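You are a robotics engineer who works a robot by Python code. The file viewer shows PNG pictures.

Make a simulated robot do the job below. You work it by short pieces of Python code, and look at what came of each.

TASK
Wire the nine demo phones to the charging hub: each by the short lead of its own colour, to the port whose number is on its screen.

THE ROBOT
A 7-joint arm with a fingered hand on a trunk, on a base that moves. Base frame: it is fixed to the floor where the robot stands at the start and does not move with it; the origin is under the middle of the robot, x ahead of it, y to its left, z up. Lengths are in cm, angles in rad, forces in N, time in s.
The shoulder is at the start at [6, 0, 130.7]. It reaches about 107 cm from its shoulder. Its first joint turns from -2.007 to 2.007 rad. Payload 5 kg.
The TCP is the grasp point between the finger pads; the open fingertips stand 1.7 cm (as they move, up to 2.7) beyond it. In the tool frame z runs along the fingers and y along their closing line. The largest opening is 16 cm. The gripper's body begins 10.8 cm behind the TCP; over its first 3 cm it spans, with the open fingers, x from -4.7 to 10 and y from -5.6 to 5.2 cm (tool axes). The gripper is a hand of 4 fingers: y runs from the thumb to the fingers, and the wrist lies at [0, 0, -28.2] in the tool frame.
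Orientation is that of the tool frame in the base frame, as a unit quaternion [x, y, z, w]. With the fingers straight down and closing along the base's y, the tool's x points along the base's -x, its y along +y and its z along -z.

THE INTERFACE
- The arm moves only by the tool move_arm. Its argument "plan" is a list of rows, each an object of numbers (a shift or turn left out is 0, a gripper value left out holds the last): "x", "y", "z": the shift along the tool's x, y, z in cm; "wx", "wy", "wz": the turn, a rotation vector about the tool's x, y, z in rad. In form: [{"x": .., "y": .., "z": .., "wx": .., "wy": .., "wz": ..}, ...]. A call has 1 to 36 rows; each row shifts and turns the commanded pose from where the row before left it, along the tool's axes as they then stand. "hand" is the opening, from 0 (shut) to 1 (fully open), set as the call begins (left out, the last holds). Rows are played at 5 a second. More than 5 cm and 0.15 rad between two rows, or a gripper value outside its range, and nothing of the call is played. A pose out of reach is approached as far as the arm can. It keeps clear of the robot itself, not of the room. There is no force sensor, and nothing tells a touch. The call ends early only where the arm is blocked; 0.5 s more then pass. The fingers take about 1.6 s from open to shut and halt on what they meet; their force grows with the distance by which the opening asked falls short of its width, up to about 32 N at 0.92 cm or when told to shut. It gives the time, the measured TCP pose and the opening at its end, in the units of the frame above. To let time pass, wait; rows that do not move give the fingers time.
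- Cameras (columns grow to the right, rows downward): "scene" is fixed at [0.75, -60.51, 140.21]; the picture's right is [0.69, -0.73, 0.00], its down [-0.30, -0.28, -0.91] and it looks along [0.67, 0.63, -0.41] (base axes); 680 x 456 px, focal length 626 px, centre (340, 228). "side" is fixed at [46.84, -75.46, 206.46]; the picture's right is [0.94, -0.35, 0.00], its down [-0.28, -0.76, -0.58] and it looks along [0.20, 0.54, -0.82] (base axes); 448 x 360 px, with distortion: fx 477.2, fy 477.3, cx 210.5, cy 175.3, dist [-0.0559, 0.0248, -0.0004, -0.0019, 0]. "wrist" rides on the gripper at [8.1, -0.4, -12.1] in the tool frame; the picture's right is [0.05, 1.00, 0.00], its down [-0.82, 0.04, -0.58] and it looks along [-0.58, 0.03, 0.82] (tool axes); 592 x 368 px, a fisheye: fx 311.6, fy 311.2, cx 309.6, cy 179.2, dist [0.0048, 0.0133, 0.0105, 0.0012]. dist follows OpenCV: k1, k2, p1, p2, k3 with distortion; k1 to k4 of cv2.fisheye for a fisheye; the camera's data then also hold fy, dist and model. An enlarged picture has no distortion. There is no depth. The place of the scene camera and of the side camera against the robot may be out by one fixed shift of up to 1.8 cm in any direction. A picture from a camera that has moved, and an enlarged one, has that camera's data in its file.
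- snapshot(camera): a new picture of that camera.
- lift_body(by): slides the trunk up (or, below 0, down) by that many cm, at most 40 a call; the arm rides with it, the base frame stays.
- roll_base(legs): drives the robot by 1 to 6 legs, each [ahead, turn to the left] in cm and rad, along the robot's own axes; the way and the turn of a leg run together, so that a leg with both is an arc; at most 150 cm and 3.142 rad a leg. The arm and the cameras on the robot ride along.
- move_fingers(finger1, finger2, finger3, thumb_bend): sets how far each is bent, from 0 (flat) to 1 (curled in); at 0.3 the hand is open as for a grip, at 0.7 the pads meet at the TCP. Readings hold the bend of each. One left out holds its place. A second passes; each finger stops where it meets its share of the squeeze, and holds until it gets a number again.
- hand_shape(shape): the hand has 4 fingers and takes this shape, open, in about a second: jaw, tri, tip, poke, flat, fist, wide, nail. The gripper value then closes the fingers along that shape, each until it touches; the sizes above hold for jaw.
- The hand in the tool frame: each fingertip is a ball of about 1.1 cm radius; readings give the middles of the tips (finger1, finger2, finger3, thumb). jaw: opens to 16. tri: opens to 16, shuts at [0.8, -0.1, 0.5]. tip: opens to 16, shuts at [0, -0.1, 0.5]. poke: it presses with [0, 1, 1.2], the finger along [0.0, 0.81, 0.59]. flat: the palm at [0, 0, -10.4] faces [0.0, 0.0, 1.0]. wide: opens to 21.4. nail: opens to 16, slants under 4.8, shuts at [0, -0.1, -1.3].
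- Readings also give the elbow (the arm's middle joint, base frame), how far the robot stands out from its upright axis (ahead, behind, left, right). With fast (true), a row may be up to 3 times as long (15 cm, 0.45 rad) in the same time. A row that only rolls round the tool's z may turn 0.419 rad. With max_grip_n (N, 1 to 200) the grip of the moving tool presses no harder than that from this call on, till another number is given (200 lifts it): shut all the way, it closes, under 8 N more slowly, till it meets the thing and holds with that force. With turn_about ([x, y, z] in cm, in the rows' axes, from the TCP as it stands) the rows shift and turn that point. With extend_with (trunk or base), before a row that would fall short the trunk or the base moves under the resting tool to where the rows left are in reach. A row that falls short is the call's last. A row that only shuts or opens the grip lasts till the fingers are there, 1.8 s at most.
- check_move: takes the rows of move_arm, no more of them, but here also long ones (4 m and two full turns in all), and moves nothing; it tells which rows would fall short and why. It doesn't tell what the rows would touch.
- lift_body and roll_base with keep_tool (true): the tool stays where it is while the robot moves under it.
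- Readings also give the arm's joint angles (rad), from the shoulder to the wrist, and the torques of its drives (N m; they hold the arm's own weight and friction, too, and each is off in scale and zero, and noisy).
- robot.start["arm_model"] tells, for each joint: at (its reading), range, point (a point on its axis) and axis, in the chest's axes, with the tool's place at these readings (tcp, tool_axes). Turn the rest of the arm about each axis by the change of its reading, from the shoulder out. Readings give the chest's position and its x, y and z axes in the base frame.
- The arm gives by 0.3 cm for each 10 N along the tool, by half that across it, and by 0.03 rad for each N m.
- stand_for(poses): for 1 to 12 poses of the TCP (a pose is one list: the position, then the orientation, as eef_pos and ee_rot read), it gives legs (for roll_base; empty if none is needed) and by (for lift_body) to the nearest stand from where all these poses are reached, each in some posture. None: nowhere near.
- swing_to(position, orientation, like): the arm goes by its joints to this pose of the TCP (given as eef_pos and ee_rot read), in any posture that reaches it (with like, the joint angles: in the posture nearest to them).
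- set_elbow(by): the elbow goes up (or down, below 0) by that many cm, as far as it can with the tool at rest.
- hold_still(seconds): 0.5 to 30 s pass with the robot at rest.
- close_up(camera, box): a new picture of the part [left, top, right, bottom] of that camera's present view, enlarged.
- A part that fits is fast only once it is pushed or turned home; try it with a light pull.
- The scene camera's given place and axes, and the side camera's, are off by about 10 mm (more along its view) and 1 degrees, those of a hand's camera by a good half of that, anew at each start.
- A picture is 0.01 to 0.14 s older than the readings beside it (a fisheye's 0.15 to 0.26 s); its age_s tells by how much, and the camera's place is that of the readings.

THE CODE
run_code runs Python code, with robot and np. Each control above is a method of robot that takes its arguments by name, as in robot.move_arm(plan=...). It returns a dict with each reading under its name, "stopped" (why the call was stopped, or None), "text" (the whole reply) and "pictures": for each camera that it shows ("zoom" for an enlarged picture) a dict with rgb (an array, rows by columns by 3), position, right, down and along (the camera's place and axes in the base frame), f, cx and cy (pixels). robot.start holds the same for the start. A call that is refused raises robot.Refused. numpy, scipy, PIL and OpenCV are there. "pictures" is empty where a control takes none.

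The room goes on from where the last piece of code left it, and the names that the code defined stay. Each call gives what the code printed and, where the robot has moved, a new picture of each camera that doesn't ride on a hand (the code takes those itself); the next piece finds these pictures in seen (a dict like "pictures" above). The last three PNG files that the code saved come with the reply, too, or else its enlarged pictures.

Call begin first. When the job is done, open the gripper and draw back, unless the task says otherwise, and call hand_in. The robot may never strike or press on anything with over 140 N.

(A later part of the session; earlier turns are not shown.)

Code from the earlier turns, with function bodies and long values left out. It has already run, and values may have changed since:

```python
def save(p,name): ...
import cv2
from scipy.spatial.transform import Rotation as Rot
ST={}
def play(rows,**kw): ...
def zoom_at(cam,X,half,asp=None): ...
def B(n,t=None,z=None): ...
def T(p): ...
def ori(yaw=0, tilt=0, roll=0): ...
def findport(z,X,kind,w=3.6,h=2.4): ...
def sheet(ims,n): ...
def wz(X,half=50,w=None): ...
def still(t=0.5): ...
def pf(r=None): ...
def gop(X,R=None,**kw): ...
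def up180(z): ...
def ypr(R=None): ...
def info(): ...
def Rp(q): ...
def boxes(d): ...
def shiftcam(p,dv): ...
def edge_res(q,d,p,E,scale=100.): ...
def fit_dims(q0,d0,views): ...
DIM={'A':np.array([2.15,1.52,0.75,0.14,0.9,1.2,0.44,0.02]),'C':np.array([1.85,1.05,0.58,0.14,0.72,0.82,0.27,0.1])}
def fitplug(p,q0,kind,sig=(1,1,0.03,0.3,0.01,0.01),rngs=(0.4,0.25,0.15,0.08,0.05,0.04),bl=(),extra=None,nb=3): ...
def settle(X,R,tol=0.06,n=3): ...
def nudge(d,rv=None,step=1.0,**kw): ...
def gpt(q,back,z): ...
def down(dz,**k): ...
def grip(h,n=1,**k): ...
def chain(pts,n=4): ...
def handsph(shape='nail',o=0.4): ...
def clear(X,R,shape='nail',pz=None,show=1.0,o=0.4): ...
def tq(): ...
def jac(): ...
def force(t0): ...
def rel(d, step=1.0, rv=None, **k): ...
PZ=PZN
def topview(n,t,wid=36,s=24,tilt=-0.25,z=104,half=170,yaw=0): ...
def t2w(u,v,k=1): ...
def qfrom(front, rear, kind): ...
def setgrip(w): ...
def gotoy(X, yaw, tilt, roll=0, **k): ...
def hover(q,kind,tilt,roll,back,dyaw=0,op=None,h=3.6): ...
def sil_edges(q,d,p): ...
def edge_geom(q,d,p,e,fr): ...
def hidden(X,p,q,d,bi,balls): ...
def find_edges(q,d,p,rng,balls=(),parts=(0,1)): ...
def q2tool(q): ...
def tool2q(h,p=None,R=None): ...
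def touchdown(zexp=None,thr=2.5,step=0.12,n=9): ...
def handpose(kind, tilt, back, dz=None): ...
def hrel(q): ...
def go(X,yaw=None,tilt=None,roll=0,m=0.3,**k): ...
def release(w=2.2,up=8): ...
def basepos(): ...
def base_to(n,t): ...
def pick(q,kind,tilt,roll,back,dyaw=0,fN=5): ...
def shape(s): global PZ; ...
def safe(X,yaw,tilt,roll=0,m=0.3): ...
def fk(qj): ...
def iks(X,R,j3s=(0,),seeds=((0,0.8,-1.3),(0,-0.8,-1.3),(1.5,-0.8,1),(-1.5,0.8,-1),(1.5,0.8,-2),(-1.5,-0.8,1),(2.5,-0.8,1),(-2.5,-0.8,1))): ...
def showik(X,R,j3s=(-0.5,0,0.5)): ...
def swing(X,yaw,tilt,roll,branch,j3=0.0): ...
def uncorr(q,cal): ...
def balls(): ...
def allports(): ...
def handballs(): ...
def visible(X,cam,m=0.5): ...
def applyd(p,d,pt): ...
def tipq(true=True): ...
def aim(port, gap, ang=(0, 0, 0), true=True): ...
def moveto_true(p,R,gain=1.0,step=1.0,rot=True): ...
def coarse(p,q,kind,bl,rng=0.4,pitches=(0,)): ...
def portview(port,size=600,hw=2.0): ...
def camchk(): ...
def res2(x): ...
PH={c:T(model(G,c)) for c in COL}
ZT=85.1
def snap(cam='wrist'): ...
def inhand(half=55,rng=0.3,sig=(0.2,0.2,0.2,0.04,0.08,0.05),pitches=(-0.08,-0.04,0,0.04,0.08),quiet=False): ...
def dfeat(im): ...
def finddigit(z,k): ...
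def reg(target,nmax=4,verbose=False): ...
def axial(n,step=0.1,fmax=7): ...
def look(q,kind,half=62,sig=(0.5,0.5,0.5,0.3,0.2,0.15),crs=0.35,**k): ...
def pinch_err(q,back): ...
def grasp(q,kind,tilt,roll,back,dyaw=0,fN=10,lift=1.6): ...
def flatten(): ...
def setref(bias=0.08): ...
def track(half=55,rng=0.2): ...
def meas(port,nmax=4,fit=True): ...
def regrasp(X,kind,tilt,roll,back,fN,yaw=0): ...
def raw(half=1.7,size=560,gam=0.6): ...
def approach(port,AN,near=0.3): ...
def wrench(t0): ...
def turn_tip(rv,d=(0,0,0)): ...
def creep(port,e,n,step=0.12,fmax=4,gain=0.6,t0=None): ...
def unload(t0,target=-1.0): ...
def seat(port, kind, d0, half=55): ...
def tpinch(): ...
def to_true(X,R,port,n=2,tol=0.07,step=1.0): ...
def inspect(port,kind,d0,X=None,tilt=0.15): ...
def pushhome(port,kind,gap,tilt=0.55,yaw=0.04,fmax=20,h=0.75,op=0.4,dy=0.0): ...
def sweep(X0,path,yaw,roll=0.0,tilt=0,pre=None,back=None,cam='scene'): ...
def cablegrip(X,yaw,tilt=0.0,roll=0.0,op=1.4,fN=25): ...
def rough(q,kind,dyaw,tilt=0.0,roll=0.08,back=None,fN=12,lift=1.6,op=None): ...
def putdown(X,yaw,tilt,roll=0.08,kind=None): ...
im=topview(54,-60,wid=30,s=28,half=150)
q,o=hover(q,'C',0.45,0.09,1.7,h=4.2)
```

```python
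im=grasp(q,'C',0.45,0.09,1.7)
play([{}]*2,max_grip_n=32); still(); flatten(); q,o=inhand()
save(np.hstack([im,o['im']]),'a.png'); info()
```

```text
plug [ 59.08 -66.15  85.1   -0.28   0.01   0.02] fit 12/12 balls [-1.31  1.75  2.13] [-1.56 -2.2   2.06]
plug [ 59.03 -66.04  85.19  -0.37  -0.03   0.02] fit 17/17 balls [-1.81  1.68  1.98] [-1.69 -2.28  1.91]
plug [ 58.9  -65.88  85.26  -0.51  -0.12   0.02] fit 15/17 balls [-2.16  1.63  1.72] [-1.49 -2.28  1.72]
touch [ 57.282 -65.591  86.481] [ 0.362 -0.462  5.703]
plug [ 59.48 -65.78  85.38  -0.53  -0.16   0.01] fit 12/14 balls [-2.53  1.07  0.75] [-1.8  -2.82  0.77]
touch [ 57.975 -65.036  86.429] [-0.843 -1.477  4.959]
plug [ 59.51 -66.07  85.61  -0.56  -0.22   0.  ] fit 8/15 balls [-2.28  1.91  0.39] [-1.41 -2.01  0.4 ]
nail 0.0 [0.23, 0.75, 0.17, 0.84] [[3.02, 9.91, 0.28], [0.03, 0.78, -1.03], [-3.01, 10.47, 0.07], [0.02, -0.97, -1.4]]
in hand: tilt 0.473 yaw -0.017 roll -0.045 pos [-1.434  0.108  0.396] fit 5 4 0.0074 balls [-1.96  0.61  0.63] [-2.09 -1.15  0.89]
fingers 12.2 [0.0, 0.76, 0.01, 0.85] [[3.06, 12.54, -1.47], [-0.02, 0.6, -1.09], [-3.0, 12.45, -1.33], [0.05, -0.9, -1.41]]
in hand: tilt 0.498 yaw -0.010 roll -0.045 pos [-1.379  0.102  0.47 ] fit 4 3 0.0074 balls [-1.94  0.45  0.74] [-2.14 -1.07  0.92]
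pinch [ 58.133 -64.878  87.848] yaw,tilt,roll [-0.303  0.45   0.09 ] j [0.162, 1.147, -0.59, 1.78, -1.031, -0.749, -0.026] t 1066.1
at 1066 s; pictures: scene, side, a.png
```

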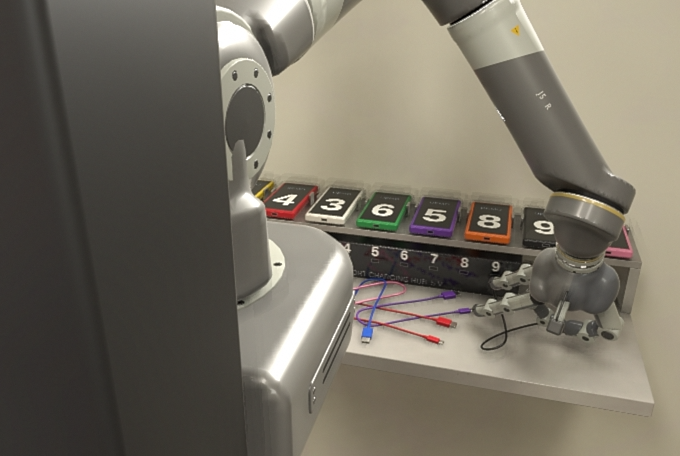

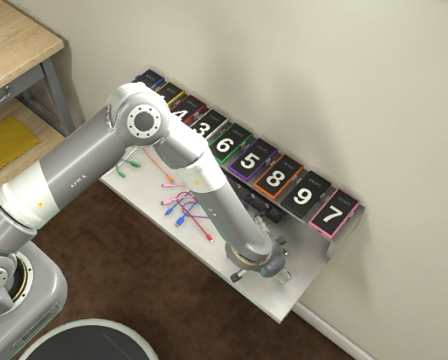

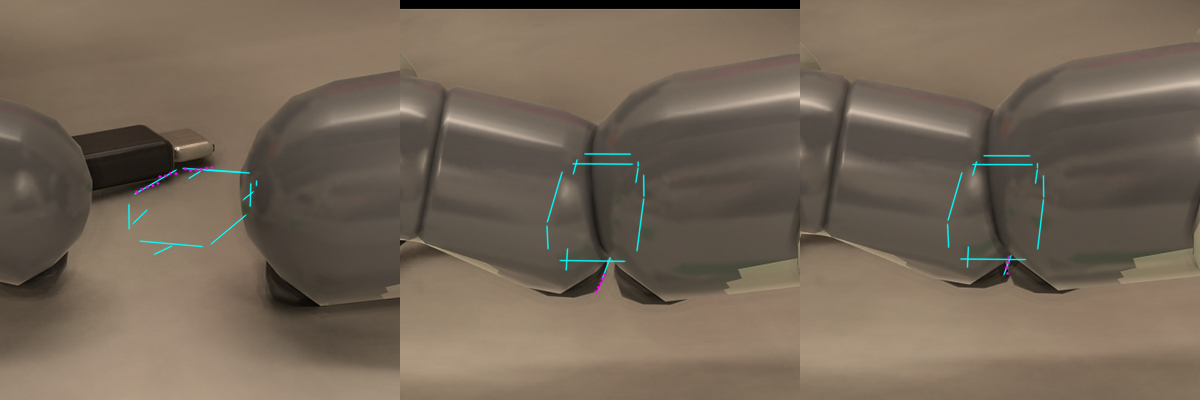

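```python
grip(3/16,max_grip_n=200); rel([0,0,3],1); rel([-2,0,6],2); setgrip(13); im=topview(54,-60,wid=30,s=28,half=150); ST['yaw']=0; save(im,'a.png'); info()
```

```text
pinch [ 54.258 -60.191 104.165] yaw,tilt,roll [-0.005 -0.25  -0.004] j [-0.099, 1.054, -0.901, 1.487, -2.063, -1.415, 1.079] t 1073.2
at 1073 s; pictures: scene, side, a.png
```

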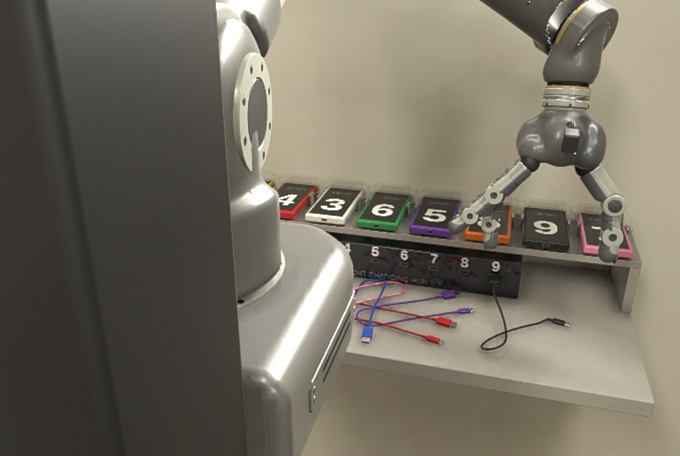

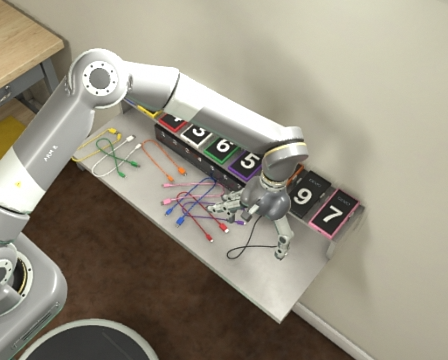

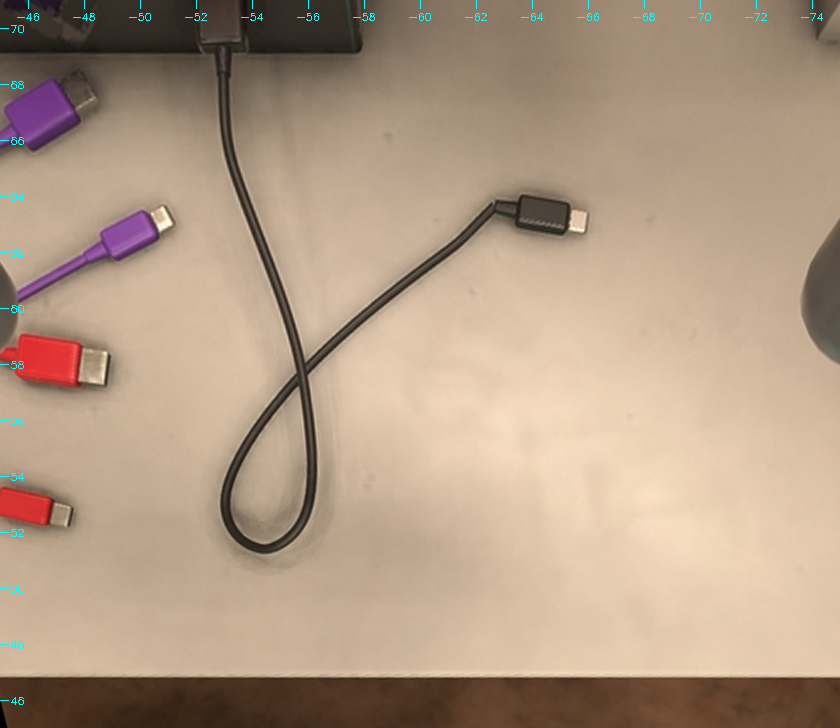

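```python
q=qfrom((587,223),(518,212),'C'); print(q)
for n in (63.3,62,61,60):
  for y in (-1.55,-1.7,-1.85):
    for tl in (0.35,):
        qq=np.array([n,-65.3,85.4,y,0,0]); print(n,y,tl,[x for x in clear(gpt(qq,1.6,86.5),ori(y,tl,0.07),show=1.2) if x[1]!='table'])
for dy in (0,-0.3,0.3):
    print(dy,[x for x in clear(gpt(q,0.9,86.5),ori(q[3]+np.pi+dy,0.0,0.04),show=1.2) if x[1]!='table' or x[0] in ('f1','f3')])
```

```text
[ 63.143 -65.29   85.39   -1.729  -0.03    0.   ]
63.3 -1.55 0.35 [('f2', 'shelf', 0.21), ('f2', 'phones', 0.53), ('f1', 'hub', -0.71), ('f1', 'shelf', -0.39), ('f1', 'phones', 0.7), ('f3', 'shelf', -1.87), ('f3', 'phones', -0.94), ('f3', 'clips', 1.13)]
63.3 -1.7 0.35 [('f2', 'shelf', -0.28), ('f2', 'phones', 0.06), ('f1', 'hub', 0.21), ('f1', 'shelf', -0.98), ('f1', 'phones', 0.17), ('f3', 'shelf', -1.87), ('f3', 'phones', -1.08), ('f3', 'clips', 1.11), ('palm', 'phones', 0.37)]
63.3 -1.85 0.35 [('f2', 'shelf', -0.68), ('f2', 'phones', -0.31), ('f1', 'hub', 1.04), ('f1', 'shelf', -1.36), ('f1', 'phones', -0.33), ('f3', 'shelf', -1.87), ('f3', 'phones', -1.11), ('palm', 'shelf', 1.11), ('palm', 'phones', -0.65), ('cam', 'hub', 1.04), ('cam', 'shelf', 1.0), ('cam', 'phones', 0.54)]
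62 -1.55 0.35 [('f1', 'hub', -0.62), ('f1', 'shelf', 0.25), ('f3', 'shelf', -1.19), ('f3', 'phones', -0.32)]
62 -1.7 0.35 [('f2', 'shelf', 0.81), ('f2', 'phones', 1.16), ('f1', 'hub', 0.26), ('f1', 'shelf', -0.31), ('f1', 'phones', 0.87), ('f3', 'shelf', -1.19), ('f3', 'phones', -0.39)]
62 -1.85 0.35 [('f2', 'shelf', 0.55), ('f2', 'phones', 0.72), ('f1', 'hub', 1.12), ('f1', 'shelf', -0.77), ('f1', 'phones', 0.36), ('f3', 'shelf', -1.19), ('f3', 'phones', -0.37), ('palm', 'phones', 0.58)]
61 -1.55 0.35 [('f1', 'hub', -0.35), ('f1', 'shelf', 0.75), ('f3', 'shelf', -0.65), ('f3', 'phones', 0.18)]
61 -1.7 0.35 [('f1', 'hub', 0.44), ('f1', 'shelf', 0.27), ('f3', 'shelf', -0.68), ('f3', 'phones', 0.14)]
61 -1.85 0.35 [('f1', 'shelf', -0.21), ('f1', 'phones', 0.93), ('f3', 'shelf', -0.52), ('f3', 'phones', 0.2)]
60 -1.55 0.35 [('f1', 'hub', -0.07), ('f3', 'shelf', -0.14), ('f3', 'phones', 0.86)]
60 -1.7 0.35 [('f1', 'hub', 0.76), ('f1', 'shelf', 0.81), ('f3', 'shelf', -0.12), ('f3', 'phones', 0.83)]
60 -1.85 0.35 [('f1', 'shelf', 0.38), ('f3', 'shelf', 0.05), ('f3', 'phones', 0.91)]
0 [('th', 'shelf', -0.59), ('th', 'phones', -0.18), ('f1', 'table', 0.92), ('f3', 'table', 0.92), ('palm', 'phones', 0.42)]
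-0.3 [('th', 'shelf', -0.11), ('th', 'phones', 0.15), ('f1', 'table', 0.92), ('f3', 'table', 0.92), ('palm', 'phones', 0.18)]
0.3 [('th', 'shelf', -0.6), ('th', 'phones', -0.19), ('f1', 'table', 0.92), ('f3', 'table', 0.92), ('palm', 'phones', 0.44)]
at 1073 s; pictures: none, as the robot has not moved
```

```python
go([55,-62,102],0.6,0.2,0.05)
im=rough(q,'C',np.pi-0.3,tilt=0.35,roll=0.07,op=2.2,lift=0.8)
ST['yaw']=ypr()[0]; rel([-3,0,0.3],0.8); still(); im2=raw(half=2.5,size=400)
save(np.hstack([im,im2]),'a.png'); info()
```

```text
clearance [('f1', 'table', 0.25)]
plug [ 63.24 -65.13  85.18  -1.74   0.04   0.  ] fit 54/65 balls [-1.19 -2.25  3.37] [0.25 1.97 3.22]
plug [ 63.23 -64.88  84.96  -1.73  -0.03   0.03] fit 54/72 balls [-1.56 -1.58  2.39] [-0.01  2.62  2.19]
plug [ 63.41 -64.77  84.86  -1.72  -0.06   0.04] fit 61/74 balls [-1.62 -1.91  2.76] [-0.05  2.28  2.58]
touch [ 63.527 -63.809  86.433] [-0.621 -0.351  2.344]
nail 0.12 [0.17, 0.74, 0.27, 0.6] [[3.0, 10.71, -0.17], [-0.08, 1.02, -1.15], [-3.06, 9.48, 0.41], [0.04, -1.65, -1.36]]
pinch [ 60.62  -63.841  87.632] yaw,tilt,roll [1.108 0.349 0.083] j [0.377, 1.312, -0.497, 1.161, -1.813, -1.292, -0.325] t 1100.8
at 1101 s; pictures: scene, side, a.png
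```

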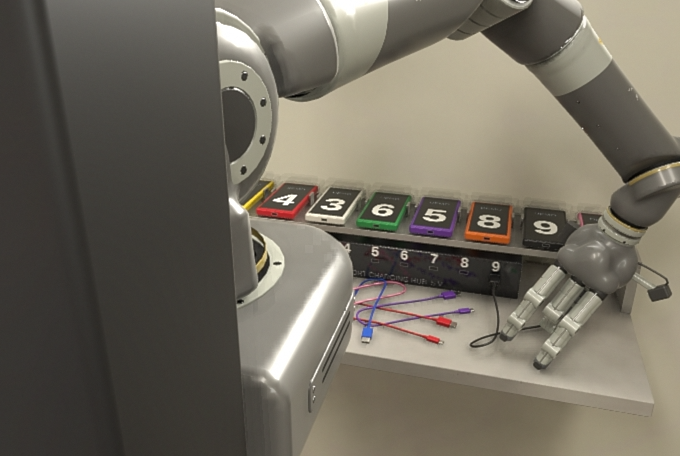

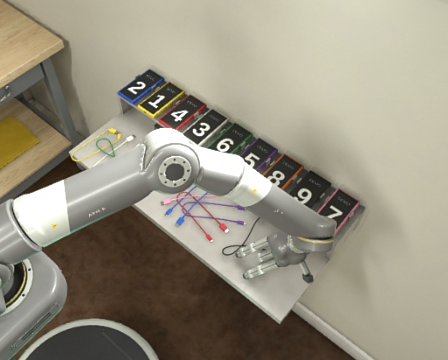

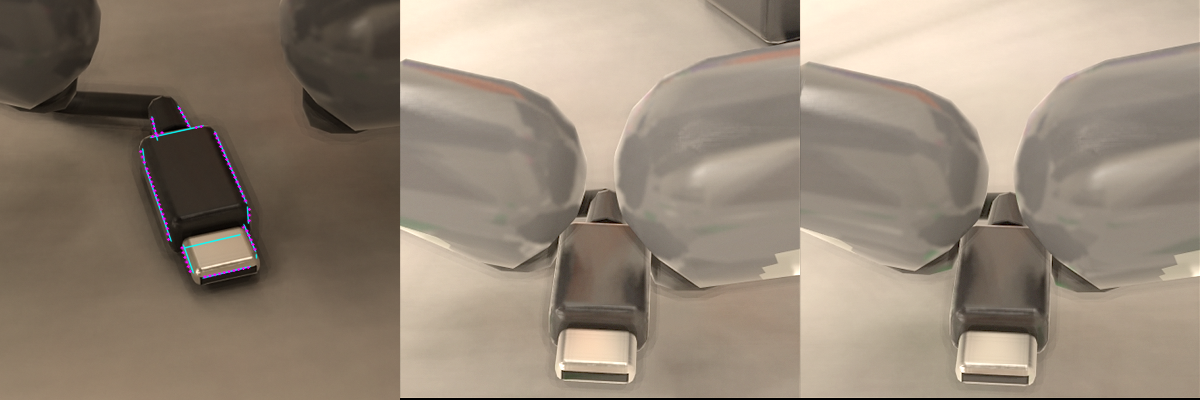

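```python
q=putdown([56,-63.8],1.5,0.35,0.08)
go([52,-62,100],1.5,0.1,0); go([50,-62,104],0,-0.1,0); setgrip(13); im=topview(54,-60,wid=30,s=28,half=150); save(im,'a.png'); info()
```

```text
touch [ 55.995 -63.882  86.561] [-0.458  0.514  4.703]
pinch [ 54.107 -59.957 104.062] yaw,tilt,roll [-0.005 -0.243  0.009] j [-0.126, 1.075, -0.946, 1.497, -1.997, -1.44, 1.049] t 1120.8
at 1121 s; pictures: scene, side, a.png
```

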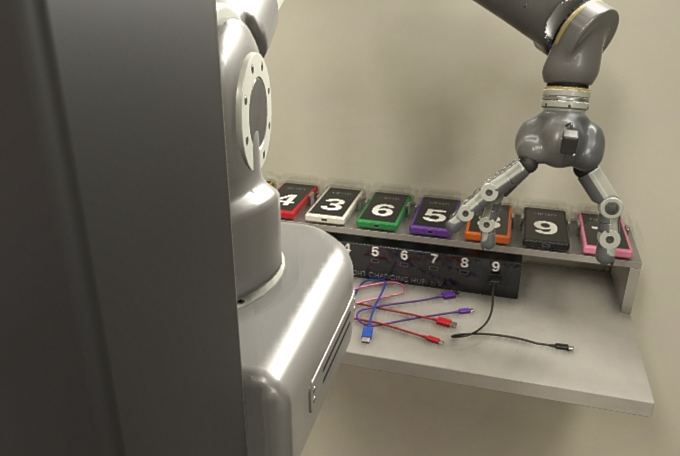

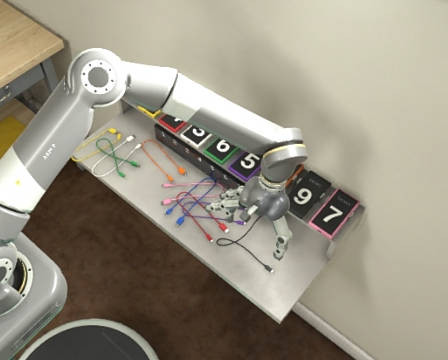

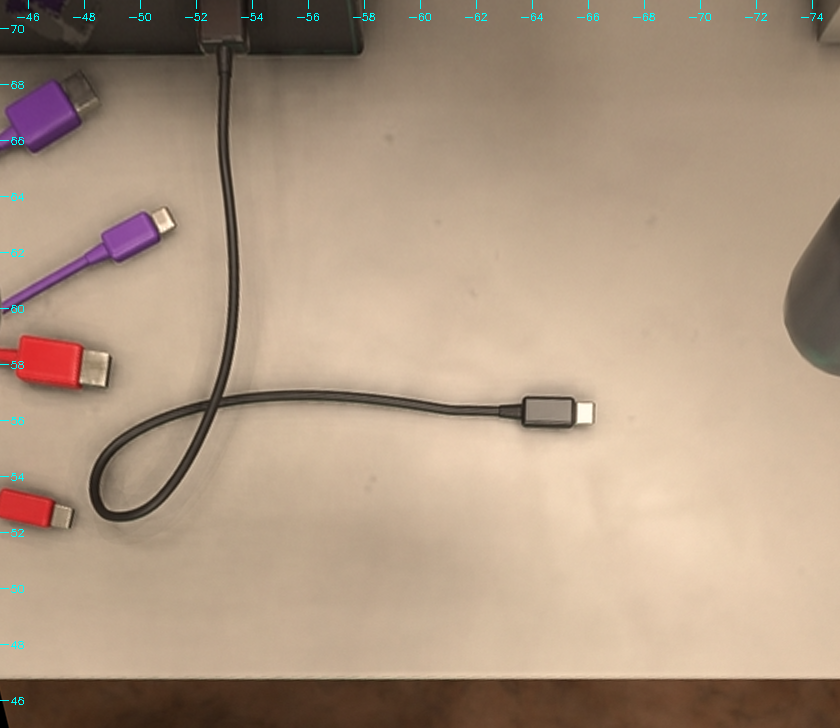

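```python
def okfit(o,mn=22):
    if o['good']<mn or o['good']<0.55*o['n']: save(o['im'],'bad.png'); raise RuntimeError('poor fit')
def grasp(q,kind,tilt,roll,back,dyaw=0,fN=10,lift=1.6):
    R=ori(q[3]+dyaw,tilt,roll); X=gpt(q,back,ZT+1.4+0.6)
    gop(X,R,step=1.0); still(); sg=(0.5,0.5,0.15,0.1,0.08,0.04)
    for i in range(3):
        q,o=look(q,kind,sig=sg); okfit(o); d=pinch_err(q,back)
        if np.linalg.norm(d)<0.12 or i==2: break
        rel(d); still()
    touchdown(); q,o0=look(q,kind,sig=sg); okfit(o0); d=pinch_err(q,back)
    if np.linalg.norm(d)>0.2:
        rel([0,0,0.4]); rel(d); still(); touchdown(); q,o0=look(q,kind,sig=sg); okfit(o0)
    grip(0.0,max_grip_n=fN); still(0.8); ST['kind']=kind; ST['q0']=q
    for i in range(int(round(lift/0.8))): rel([0,0,0.8])
    still(); pf(); ST['hand']=handpose(kind,tilt,-(o0['b'][0][0]+o0['b'][1][0])/2,1.1 if kind=='C' else 1.2)
    ST['hand']=(ST['hand'][0],ST['hand'][1]@Rot.from_euler('x',-roll/2).as_matrix())
    q,o2=inhand(rng=0.35,sig=(0.3,0.3,0.3,0.04,0.08,0.06))
    return np.hstack([o0['im'],o2['im']])
q=qfrom((595,413),(522,411),'C'); print(q)
showik(gpt(q,1.7,86.5),ori(q[3],0.45,0.09)); showik(PH['black']+[-1.7,0,1.1],ori(0,0.4,0))
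```

```text
[ 56.27  -65.511  85.39   -1.598  -0.03    0.   ]
[-0.02  1.16 -0.5   1.69  0.05  0.22 -0.25] margin 0.87
[-0.02  1.16 -0.5   1.69 -2.98 -0.22  3.  ] margin -0.12
[ 0.38  1.07  0.    1.69 -1.38  0.48  0.74] margin 0.87
[ 0.38  1.07  0.    1.69  2.01 -0.48 -2.16] margin 0.85
[ 0.78  1.16  0.5   1.69  1.73 -0.9  -1.96] margin 0.87
[ 0.78  1.16  0.5   1.69 -1.89  0.9   0.7 ] margin 0.87
[ 0.15  1.   -0.5   1.57  1.09  0.67  3.12] margin -0.12
[ 0.15  1.   -0.5   1.57 -1.71 -0.67  0.32] margin 0.99
[ 0.5   0.93  0.    1.57  0.49  0.39 -2.68] margin 0.32
[ 0.5   0.93  0.    1.57 -2.46 -0.39  0.65] margin 0.41
[ 0.86  1.    0.5   1.57 -0.69  0.39 -1.76] margin 0.99
[ 0.86  1.    0.5   1.57  2.65 -0.39  1.58] margin 0.22
at 1121 s; pictures: none, as the robot has not moved
```

```python
setgrip(1.75)
go([52,-63,98],-1.6,0.45,0.09); info()
q,o=hover(q,'C',0.45,0.09,1.7); okfit(o)
im=grasp(q,'C',0.45,0.09,1.7)
save(im,'a.png'); info()
```

```text
pinch [ 51.992 -63.143  98.107] yaw,tilt,roll [-1.6    0.452  0.093] j [-0.447, 1.21, -1.084, 1.948, -1.674, -0.63, 2.065] t 1127.3
clearance [('f1', 'table', 0.22)]
plug [ 56.1  -65.89  85.13  -1.61   0.08   0.01] fit 60/69 balls [-1.68  2.09  3.9 ] [-1.73 -1.87  3.63]
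plug [ 56.35 -65.79  85.19  -1.61   0.08   0.01] fit 55/66 balls [-1.58  1.92  2.12] [-1.66 -2.05  1.88]
touch [ 56.006 -63.942  86.478] [-0.547  0.338  2.906]
plug [ 56.24 -65.93  85.24  -1.61   0.08   0.01] fit 56/66 balls [-1.67  1.73  1.55] [-1.76 -2.24  1.33]
touch [ 56.045 -64.226  86.309] [-1.567  0.762  4.192]
plug [ 56.23 -65.69  85.19  -1.61   0.08   0.01] fit 59/67 balls [-1.4   1.92  1.42] [-1.58 -1.97  1.4 ]
nail 0.18 [0.22, 0.74, 0.22, 0.86] [[3.03, 10.02, 0.19], [0.04, 1.1, -1.13], [-2.92, 10.23, 0.17], [0.04, -1.63, -1.38]]
in hand: tilt 0.447 yaw -0.018 roll -0.067 pos [-0.561 -0.258  0.28 ] fit 40 37 0.0034 balls [-1.18  1.27  1.1 ] [-1.23 -1.47  1.14]
pinch [ 56.338 -64.313  87.957] yaw,tilt,roll [-1.607  0.455  0.086] j [-0.339, 1.419, -0.972, 1.705, -1.658, -0.593, 2.19] t 1147.1
at 1147 s; pictures: scene, side, a.png
```

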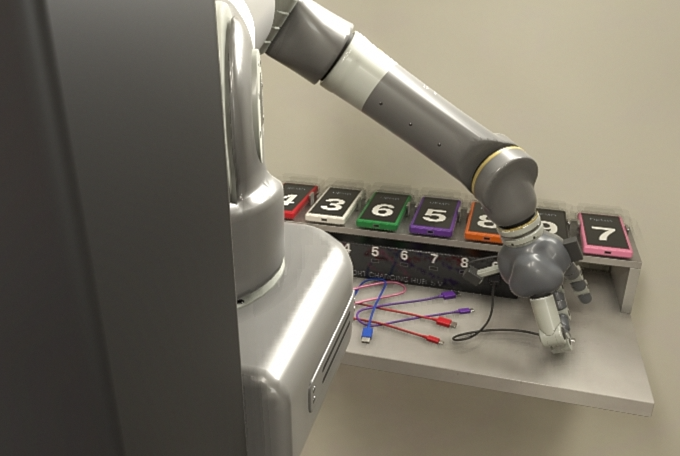

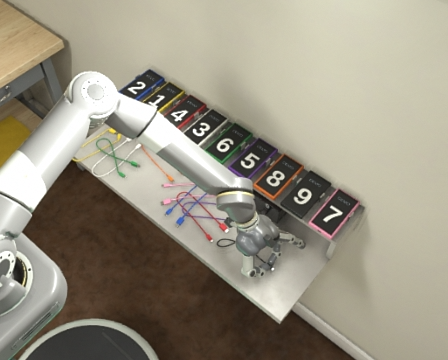

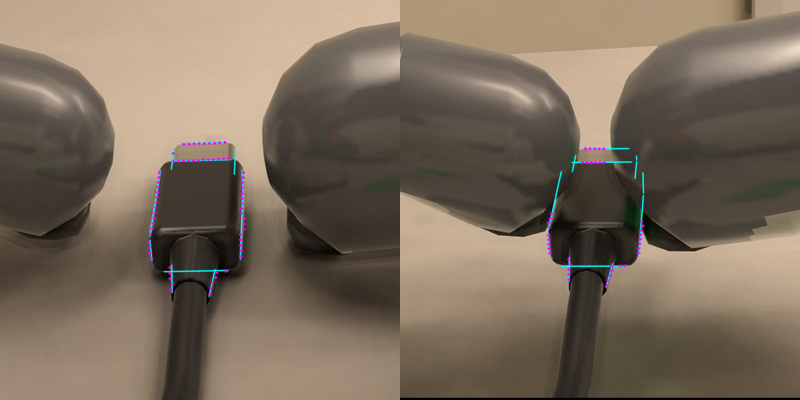

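```python
play([{}]*2,max_grip_n=32); still(); q,o=inhand(); ims=[o['im']]
go([54,-63,92],-1.4,0.45,0.05,step=1.5); go([56,-62,96],0,0.45,0,step=1.5,astep=0.1); still(); flatten(); q,o=inhand(); ims.append(o['im']); q,o=inhand(); ims.append(raw(size=400))
save(np.hstack(ims),'a.png'); info(); robot.set_elbow
```

```text
in hand: tilt 0.448 yaw -0.011 roll -0.057 pos [-0.538 -0.256  0.262] fit 40 39 0.0035 balls [-1.14  1.28  1.08] [-1.22 -1.46  1.15]
fingers 13.03 [0.0, 0.74, 0.0, 0.6] [[2.96, 12.59, -1.56], [0.04, 1.1, -1.13], [-2.99, 12.69, -1.75], [-0.02, -1.65, -1.33]]
in hand: tilt 0.439 yaw -0.016 roll -0.058 pos [-0.558 -0.253  0.357] fit 46 44 0.0045 balls [-1.2   1.27  1.17] [-1.18 -1.49  1.21]
in hand: tilt 0.438 yaw -0.017 roll -0.060 pos [-0.585 -0.256  0.397] fit 46 44 0.004 balls [-1.24  1.26  1.2 ] [-1.22 -1.49  1.24]
pinch [ 56.206 -62.026  95.989] yaw,tilt,roll [ 0.009  0.452 -0.   ] j [-0.185, 1.236, -1.047, 1.937, -0.871, -1.241, 0.031] t 1155.7
at 1156 s; pictures: scene, side, a.png
```

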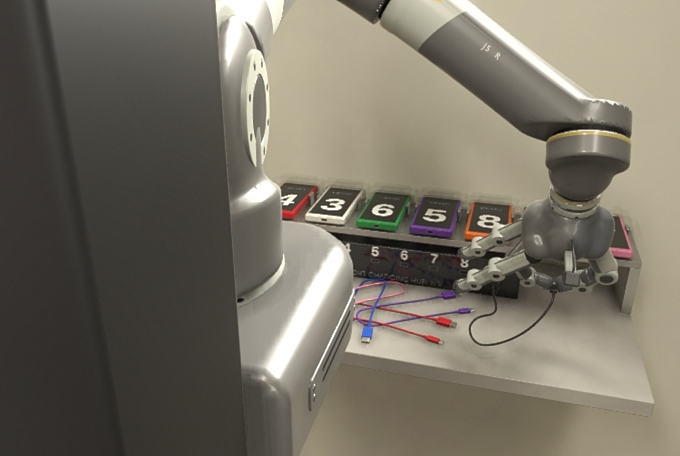

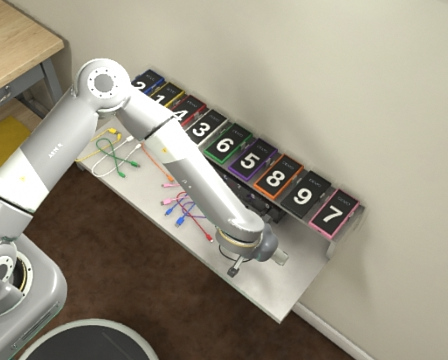

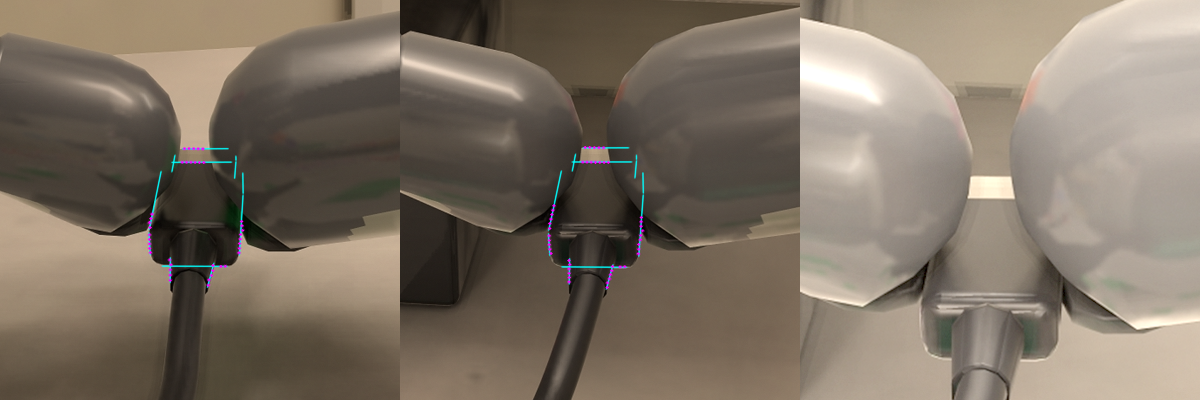

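```python
setref(-0.1); print(ST['hand'][0])
port=PH['black']; p,R=aim(port,5.0,ang=(0.0,0,0.0)); print(ypr(R),T(p+R@PZ)); gop(T(p+R@PZ),R,step=2); still()
e=approach(port,(0.0,0.0,0.0)); save(np.hstack([portview(port,size=560,hw=1.5),raw(half=1.5)]),'a.png'); info()
```

```text
[-0.523 -0.259  0.318]
[0.017 0.439 0.06 ] [ 62.351 -61.043  96.892]
tip [-5.04  0.22  0.05] ang [-0.  0. -0.] | out 0.62 tilt 0.438 fit 0/0 reg 4 0.006
hand [0.017 0.439 0.06 ] []
tip [-0.69 -0.11 -0.06] ang [-0. -0.  0.] | out 0.62 tilt 0.438 fit 0/0 reg 4 0.005
tip [-0.28  0.   -0.02] ang [-0. -0.  0.] | out 0.62 tilt 0.438 fit 0/0 reg 4 0.004
pinch [ 66.922 -60.95   97.021] yaw,tilt,roll [0.016 0.438 0.061] j [-0.129, 1.272, -1.018, 1.593, -1.059, -1.204, 0.361] t 1160.6
at 1161 s; pictures: scene, side, a.png
```

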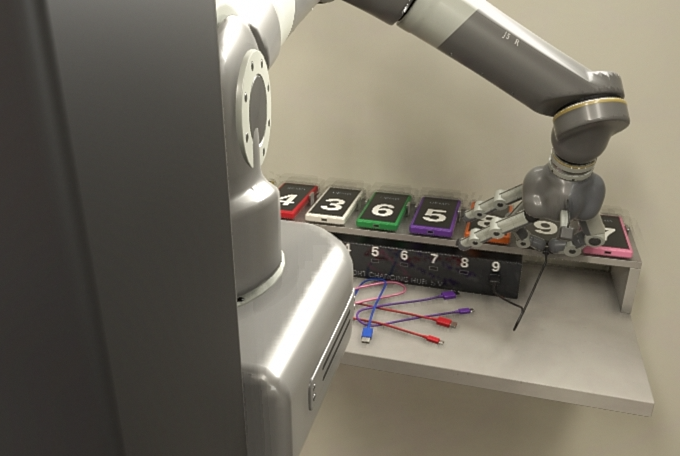

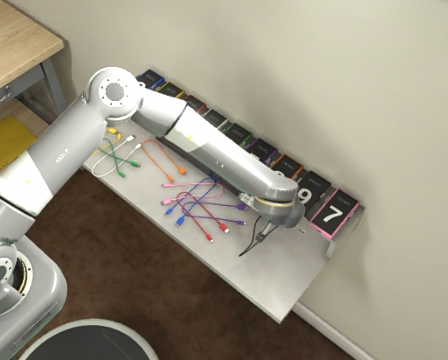

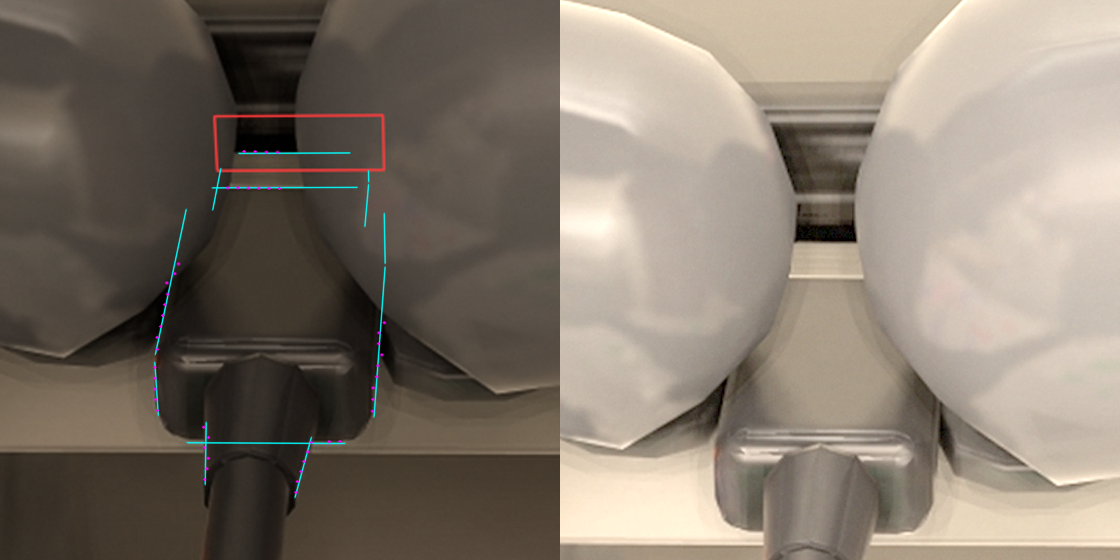

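```python
e,ims=creep(port,e,7,step=0.11,fmax=5)
save(sheet(ims,4),'a.png')
```

```text
F [ 0.2 -0.7  0.5] Mz 0.07 tip [-0.2   0.02 -0.01] ang [-0. -0.  0.] | out 0.62 tilt 0.438 fit 0/0 reg 4 0.006
F [-3.1  0.6 -1.5] Mz -0.05 tip [-0.14  0.04  0.01] ang [-0. -0.  0.] | out 0.62 tilt 0.438 fit 0/0 reg 4 0.005
F [-1.3 -0.5 -1.3] Mz 0.21 tip [-0.05  0.   -0.  ] ang [ 0. -0.  0.] | out 0.62 tilt 0.438 fit 0/0 reg 4 0.006
F [-2.9  0.9 -0.9] Mz 0.16 tip [-0.01 -0.03 -0.01] ang [ 0. -0.  0.] | out 0.62 tilt 0.438 fit 0/0 reg 4 0.007
F [-4.8  0.6 -1.2] Mz 0.18 tip [ 0.03 -0.04 -0.01] ang [ 0. -0.  0.] | out 0.62 tilt 0.438 fit 0/0 reg 4 0.008
F [-5.3 -0.6 -2. ] Mz 0.13 tip [ 0.03 -0.03  0.  ] ang [-0. -0.  0.] | out 0.62 tilt 0.438 fit 0/0 reg 4 0.008
at 1166 s; pictures: scene, side, a.png
```

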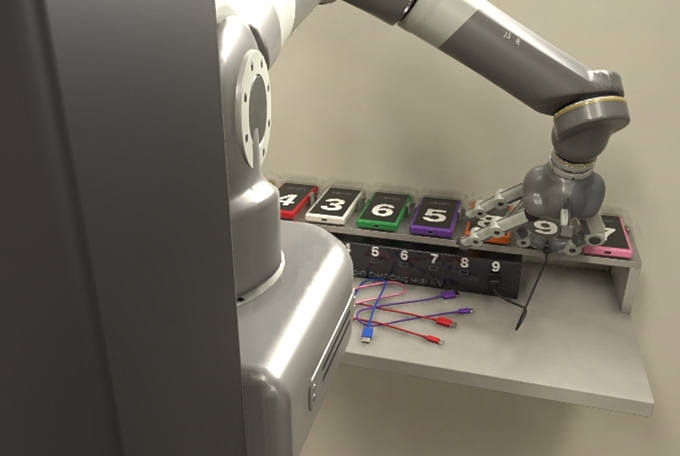

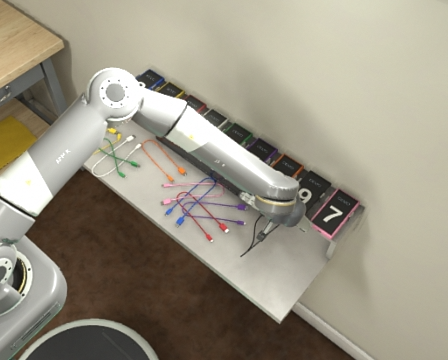

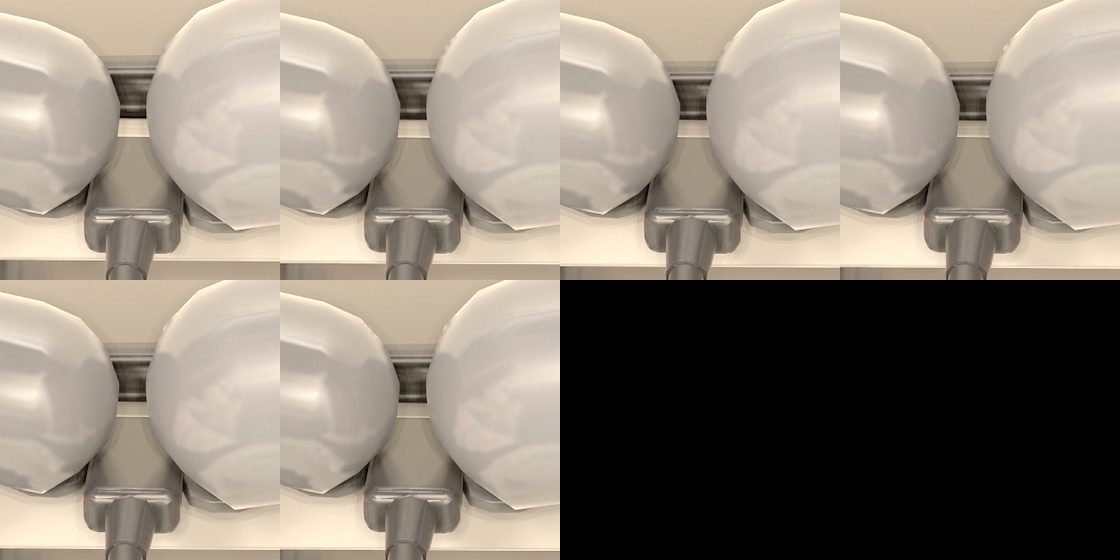

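```python
a=portview(port,size=600,hw=1.3); b=raw(half=1.0,size=600,gam=0.5)
save(np.hstack([a,b]),'a.png')
w=snap(); z=wz(PH['pink'],30,w); save(cv2.resize(up180(z),None,fx=1,fy=1),'b.png')
for k in ('orange','pink'):
    z=applyd(wz(PH[k],50,w),ST['d'],ST['p']); Y,s_,im=findport(z,PH[k],'C',w=2.6,h=1.8); print(k,Y-PH[k],s_)
```

```text
orange [0.    0.01  0.007] 0.8081529140472412
pink [ 0.     0.001 -0.002] 0.8649061322212219
at 1166 s; pictures: a.png, b.png
```

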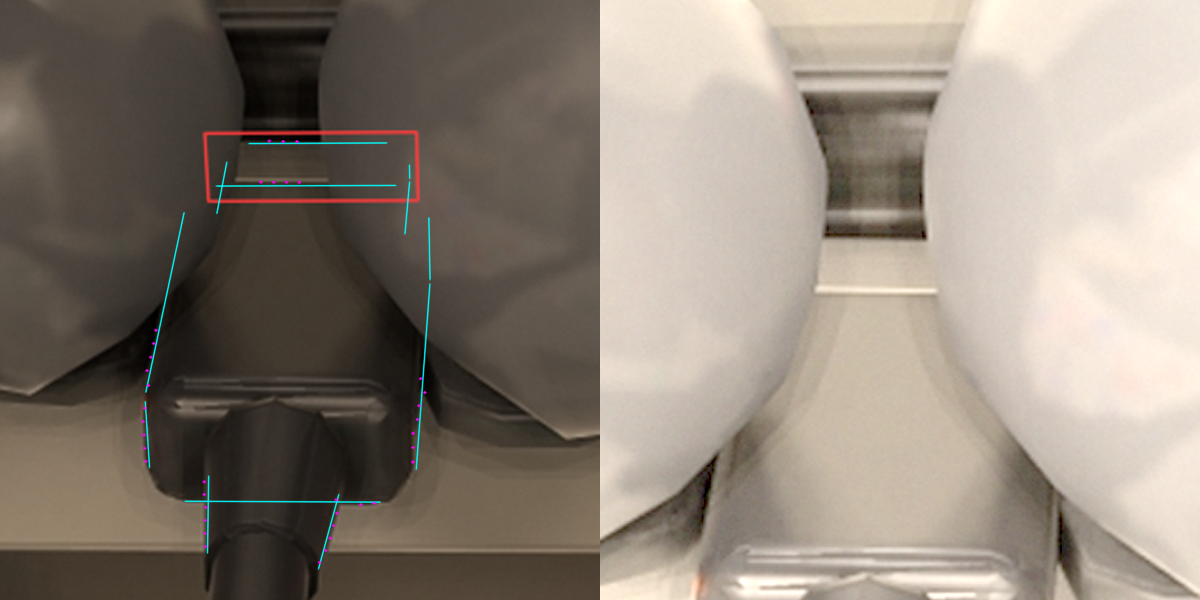

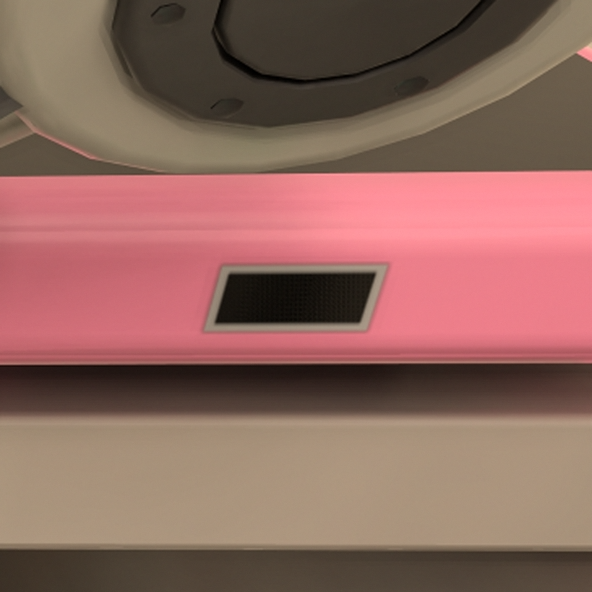

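```python
t0=ST['t0']; ims=[]
for i in range(6):
    rel([0.1,0,0.01]); still(); f=wrench(t0); print('F',f.round(1),end=' '); e,a=meas(port,fit=False); ims.append(raw(half=1.0,size=400,gam=0.5))
    if f[0]<-9: break
save(sheet(ims,3),'a.png')
```

```text
F [-6.7 -0.6 -0.7  0.2  0.1  0.1] tip [ 0.06 -0.03 -0.01] ang [-0. -0.  0.] | out 0.62 tilt 0.438 fit 0/0 reg 4 0.007
F [-2.5 -0.2  0.3  0.2 -0.1  0.1] tip [ 0.44 -0.03  0.13] ang [-0. -0.  0.] | out 0.62 tilt 0.438 fit 0/0 reg 4 0.004
F [-2.9 -0.4 -0.8  0.1 -0.1  0.1] tip [ 0.46 -0.03  0.12] ang [-0. -0.  0.] | out 0.62 tilt 0.438 fit 0/0 reg 4 0.004
F [-5.4  0.3 -0.7  0.3 -0.   0.2] tip [ 0.47 -0.04  0.11] ang [-0. -0.  0.] | out 0.62 tilt 0.438 fit 0/0 reg 4 0.004
F [-8.1  1.6 -0.1  0.  -0.1  0.1] tip [ 0.47 -0.05  0.11] ang [-0.   -0.01  0.  ] | out 0.62 tilt 0.438 fit 0/0 reg 4 0.004
F [-4.7 -0.9 -0.4  0.4  0.1  0.2] tip [ 0.68 -0.06  0.12] ang [-0. -0.  0.] | out 0.62 tilt 0.438 fit 0/0 reg 4 0.003
at 1172 s; pictures: scene, side, a.png
```

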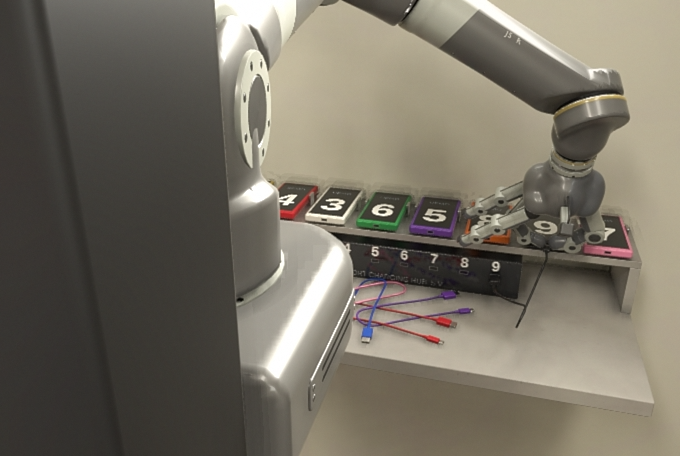

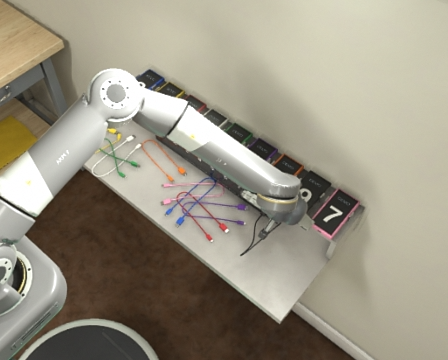

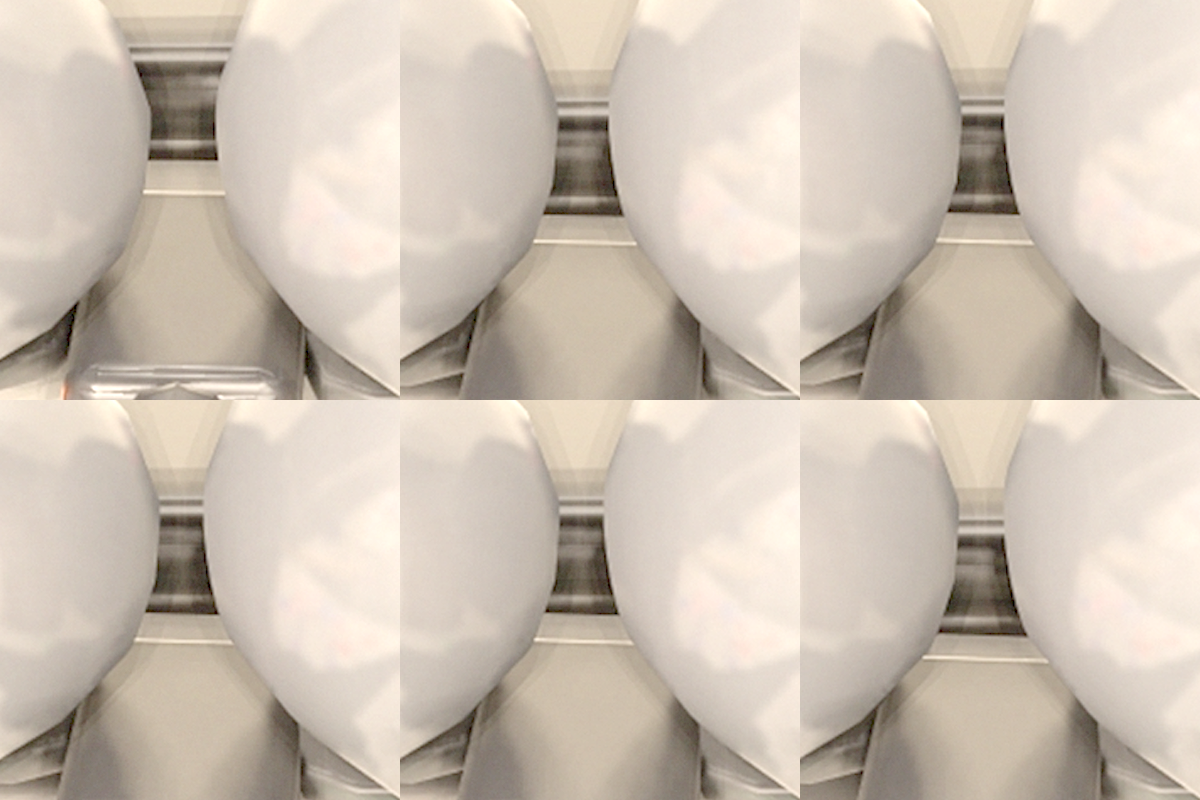

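```python
a=raw(half=2.0,size=500); pf()
rel([-0.25,0,0]); still(); print(wrench(t0).round(1)); b=raw(half=2.0,size=500)
save(np.hstack([a,b]),'a.png'); save(zoom_at('scene',B(port+[-1.5,0,0]),40),'b.png')
```

```text
fingers 12.97 [0.0, 0.74, 0.0, 0.86] [[2.96, 12.59, -1.56], [0.01, 1.04, -1.07], [-2.99, 12.69, -1.75], [0.07, -1.53, -1.46]]
[-1.5 -0.1 -0.4  0.1 -0.2  0. ]
at 1172 s; pictures: scene, side, a.png, b.png
```

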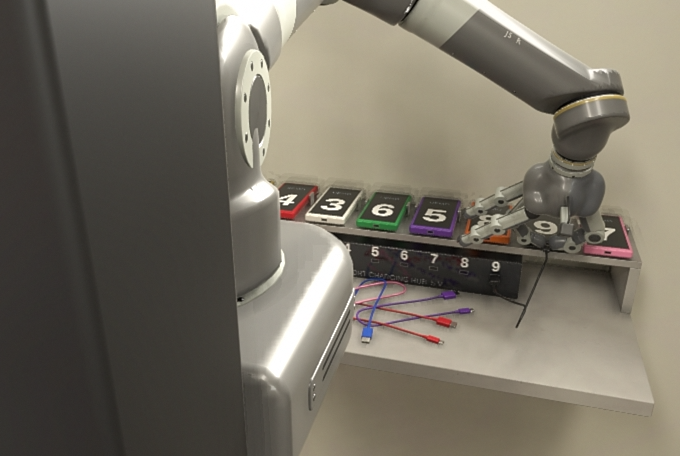

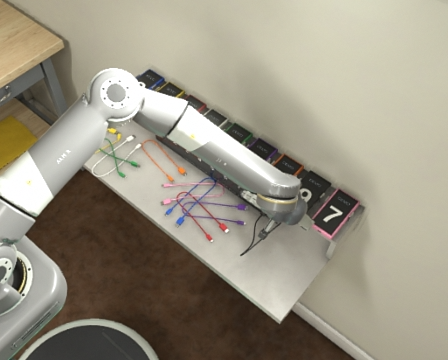

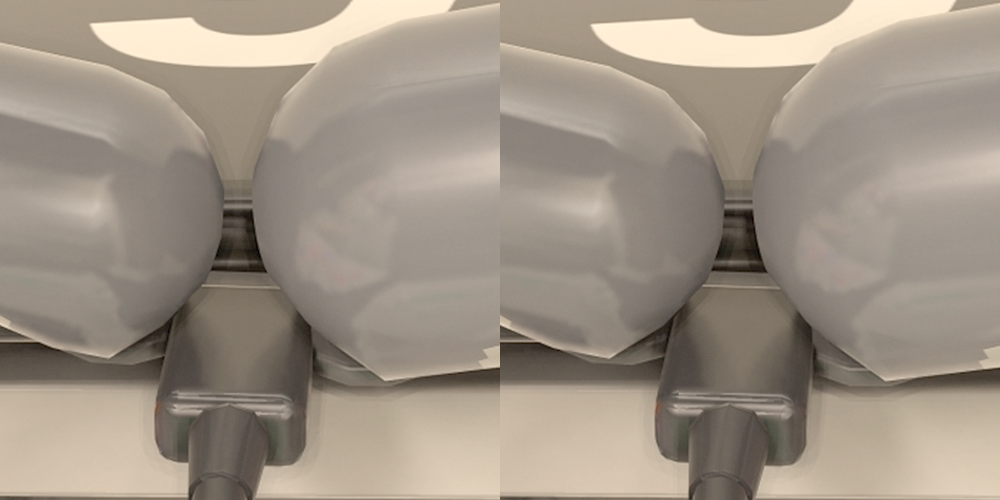

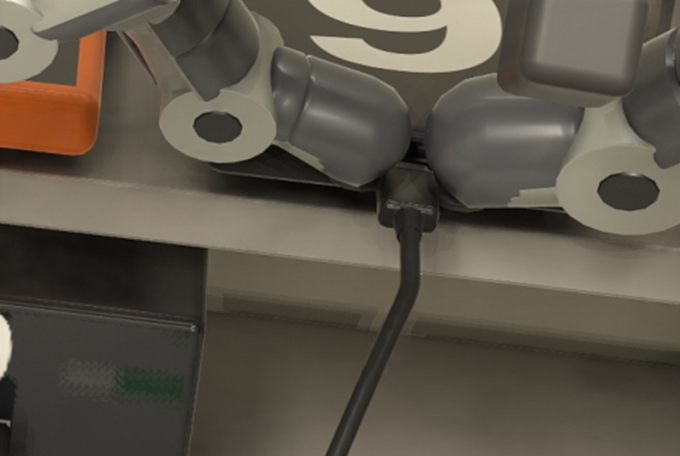

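```python
rel([-0.05,0,0.02]); still(); print(wrench(t0).round(1))
grip(2.0/16,max_grip_n=200); still(); pf(); a=raw(half=2.0,size=500)
q,o=seat(port,'C',0.2)
save(np.hstack([a,cv2.resize(o['im'],(500,500))]),'a.png'); save(zoom_at('scene',B(port+[-1.5,0,0]),40),'b.png')
```

```text
[ 2.2 -2.2 -0.7  0.1 -0.2  0.1]
nail 1.96 [0.01, 0.71, 0.01, 0.56] [[2.98, 12.56, -1.48], [-0.03, 2.07, -1.18], [-2.97, 12.53, -1.58], [0.01, -2.33, -1.46]]
gap to face 0.55 (in 0.17) ang [-0.06  0.03  0.03] fit 47/57
at 1175 s; pictures: scene, side, a.png, b.png
```

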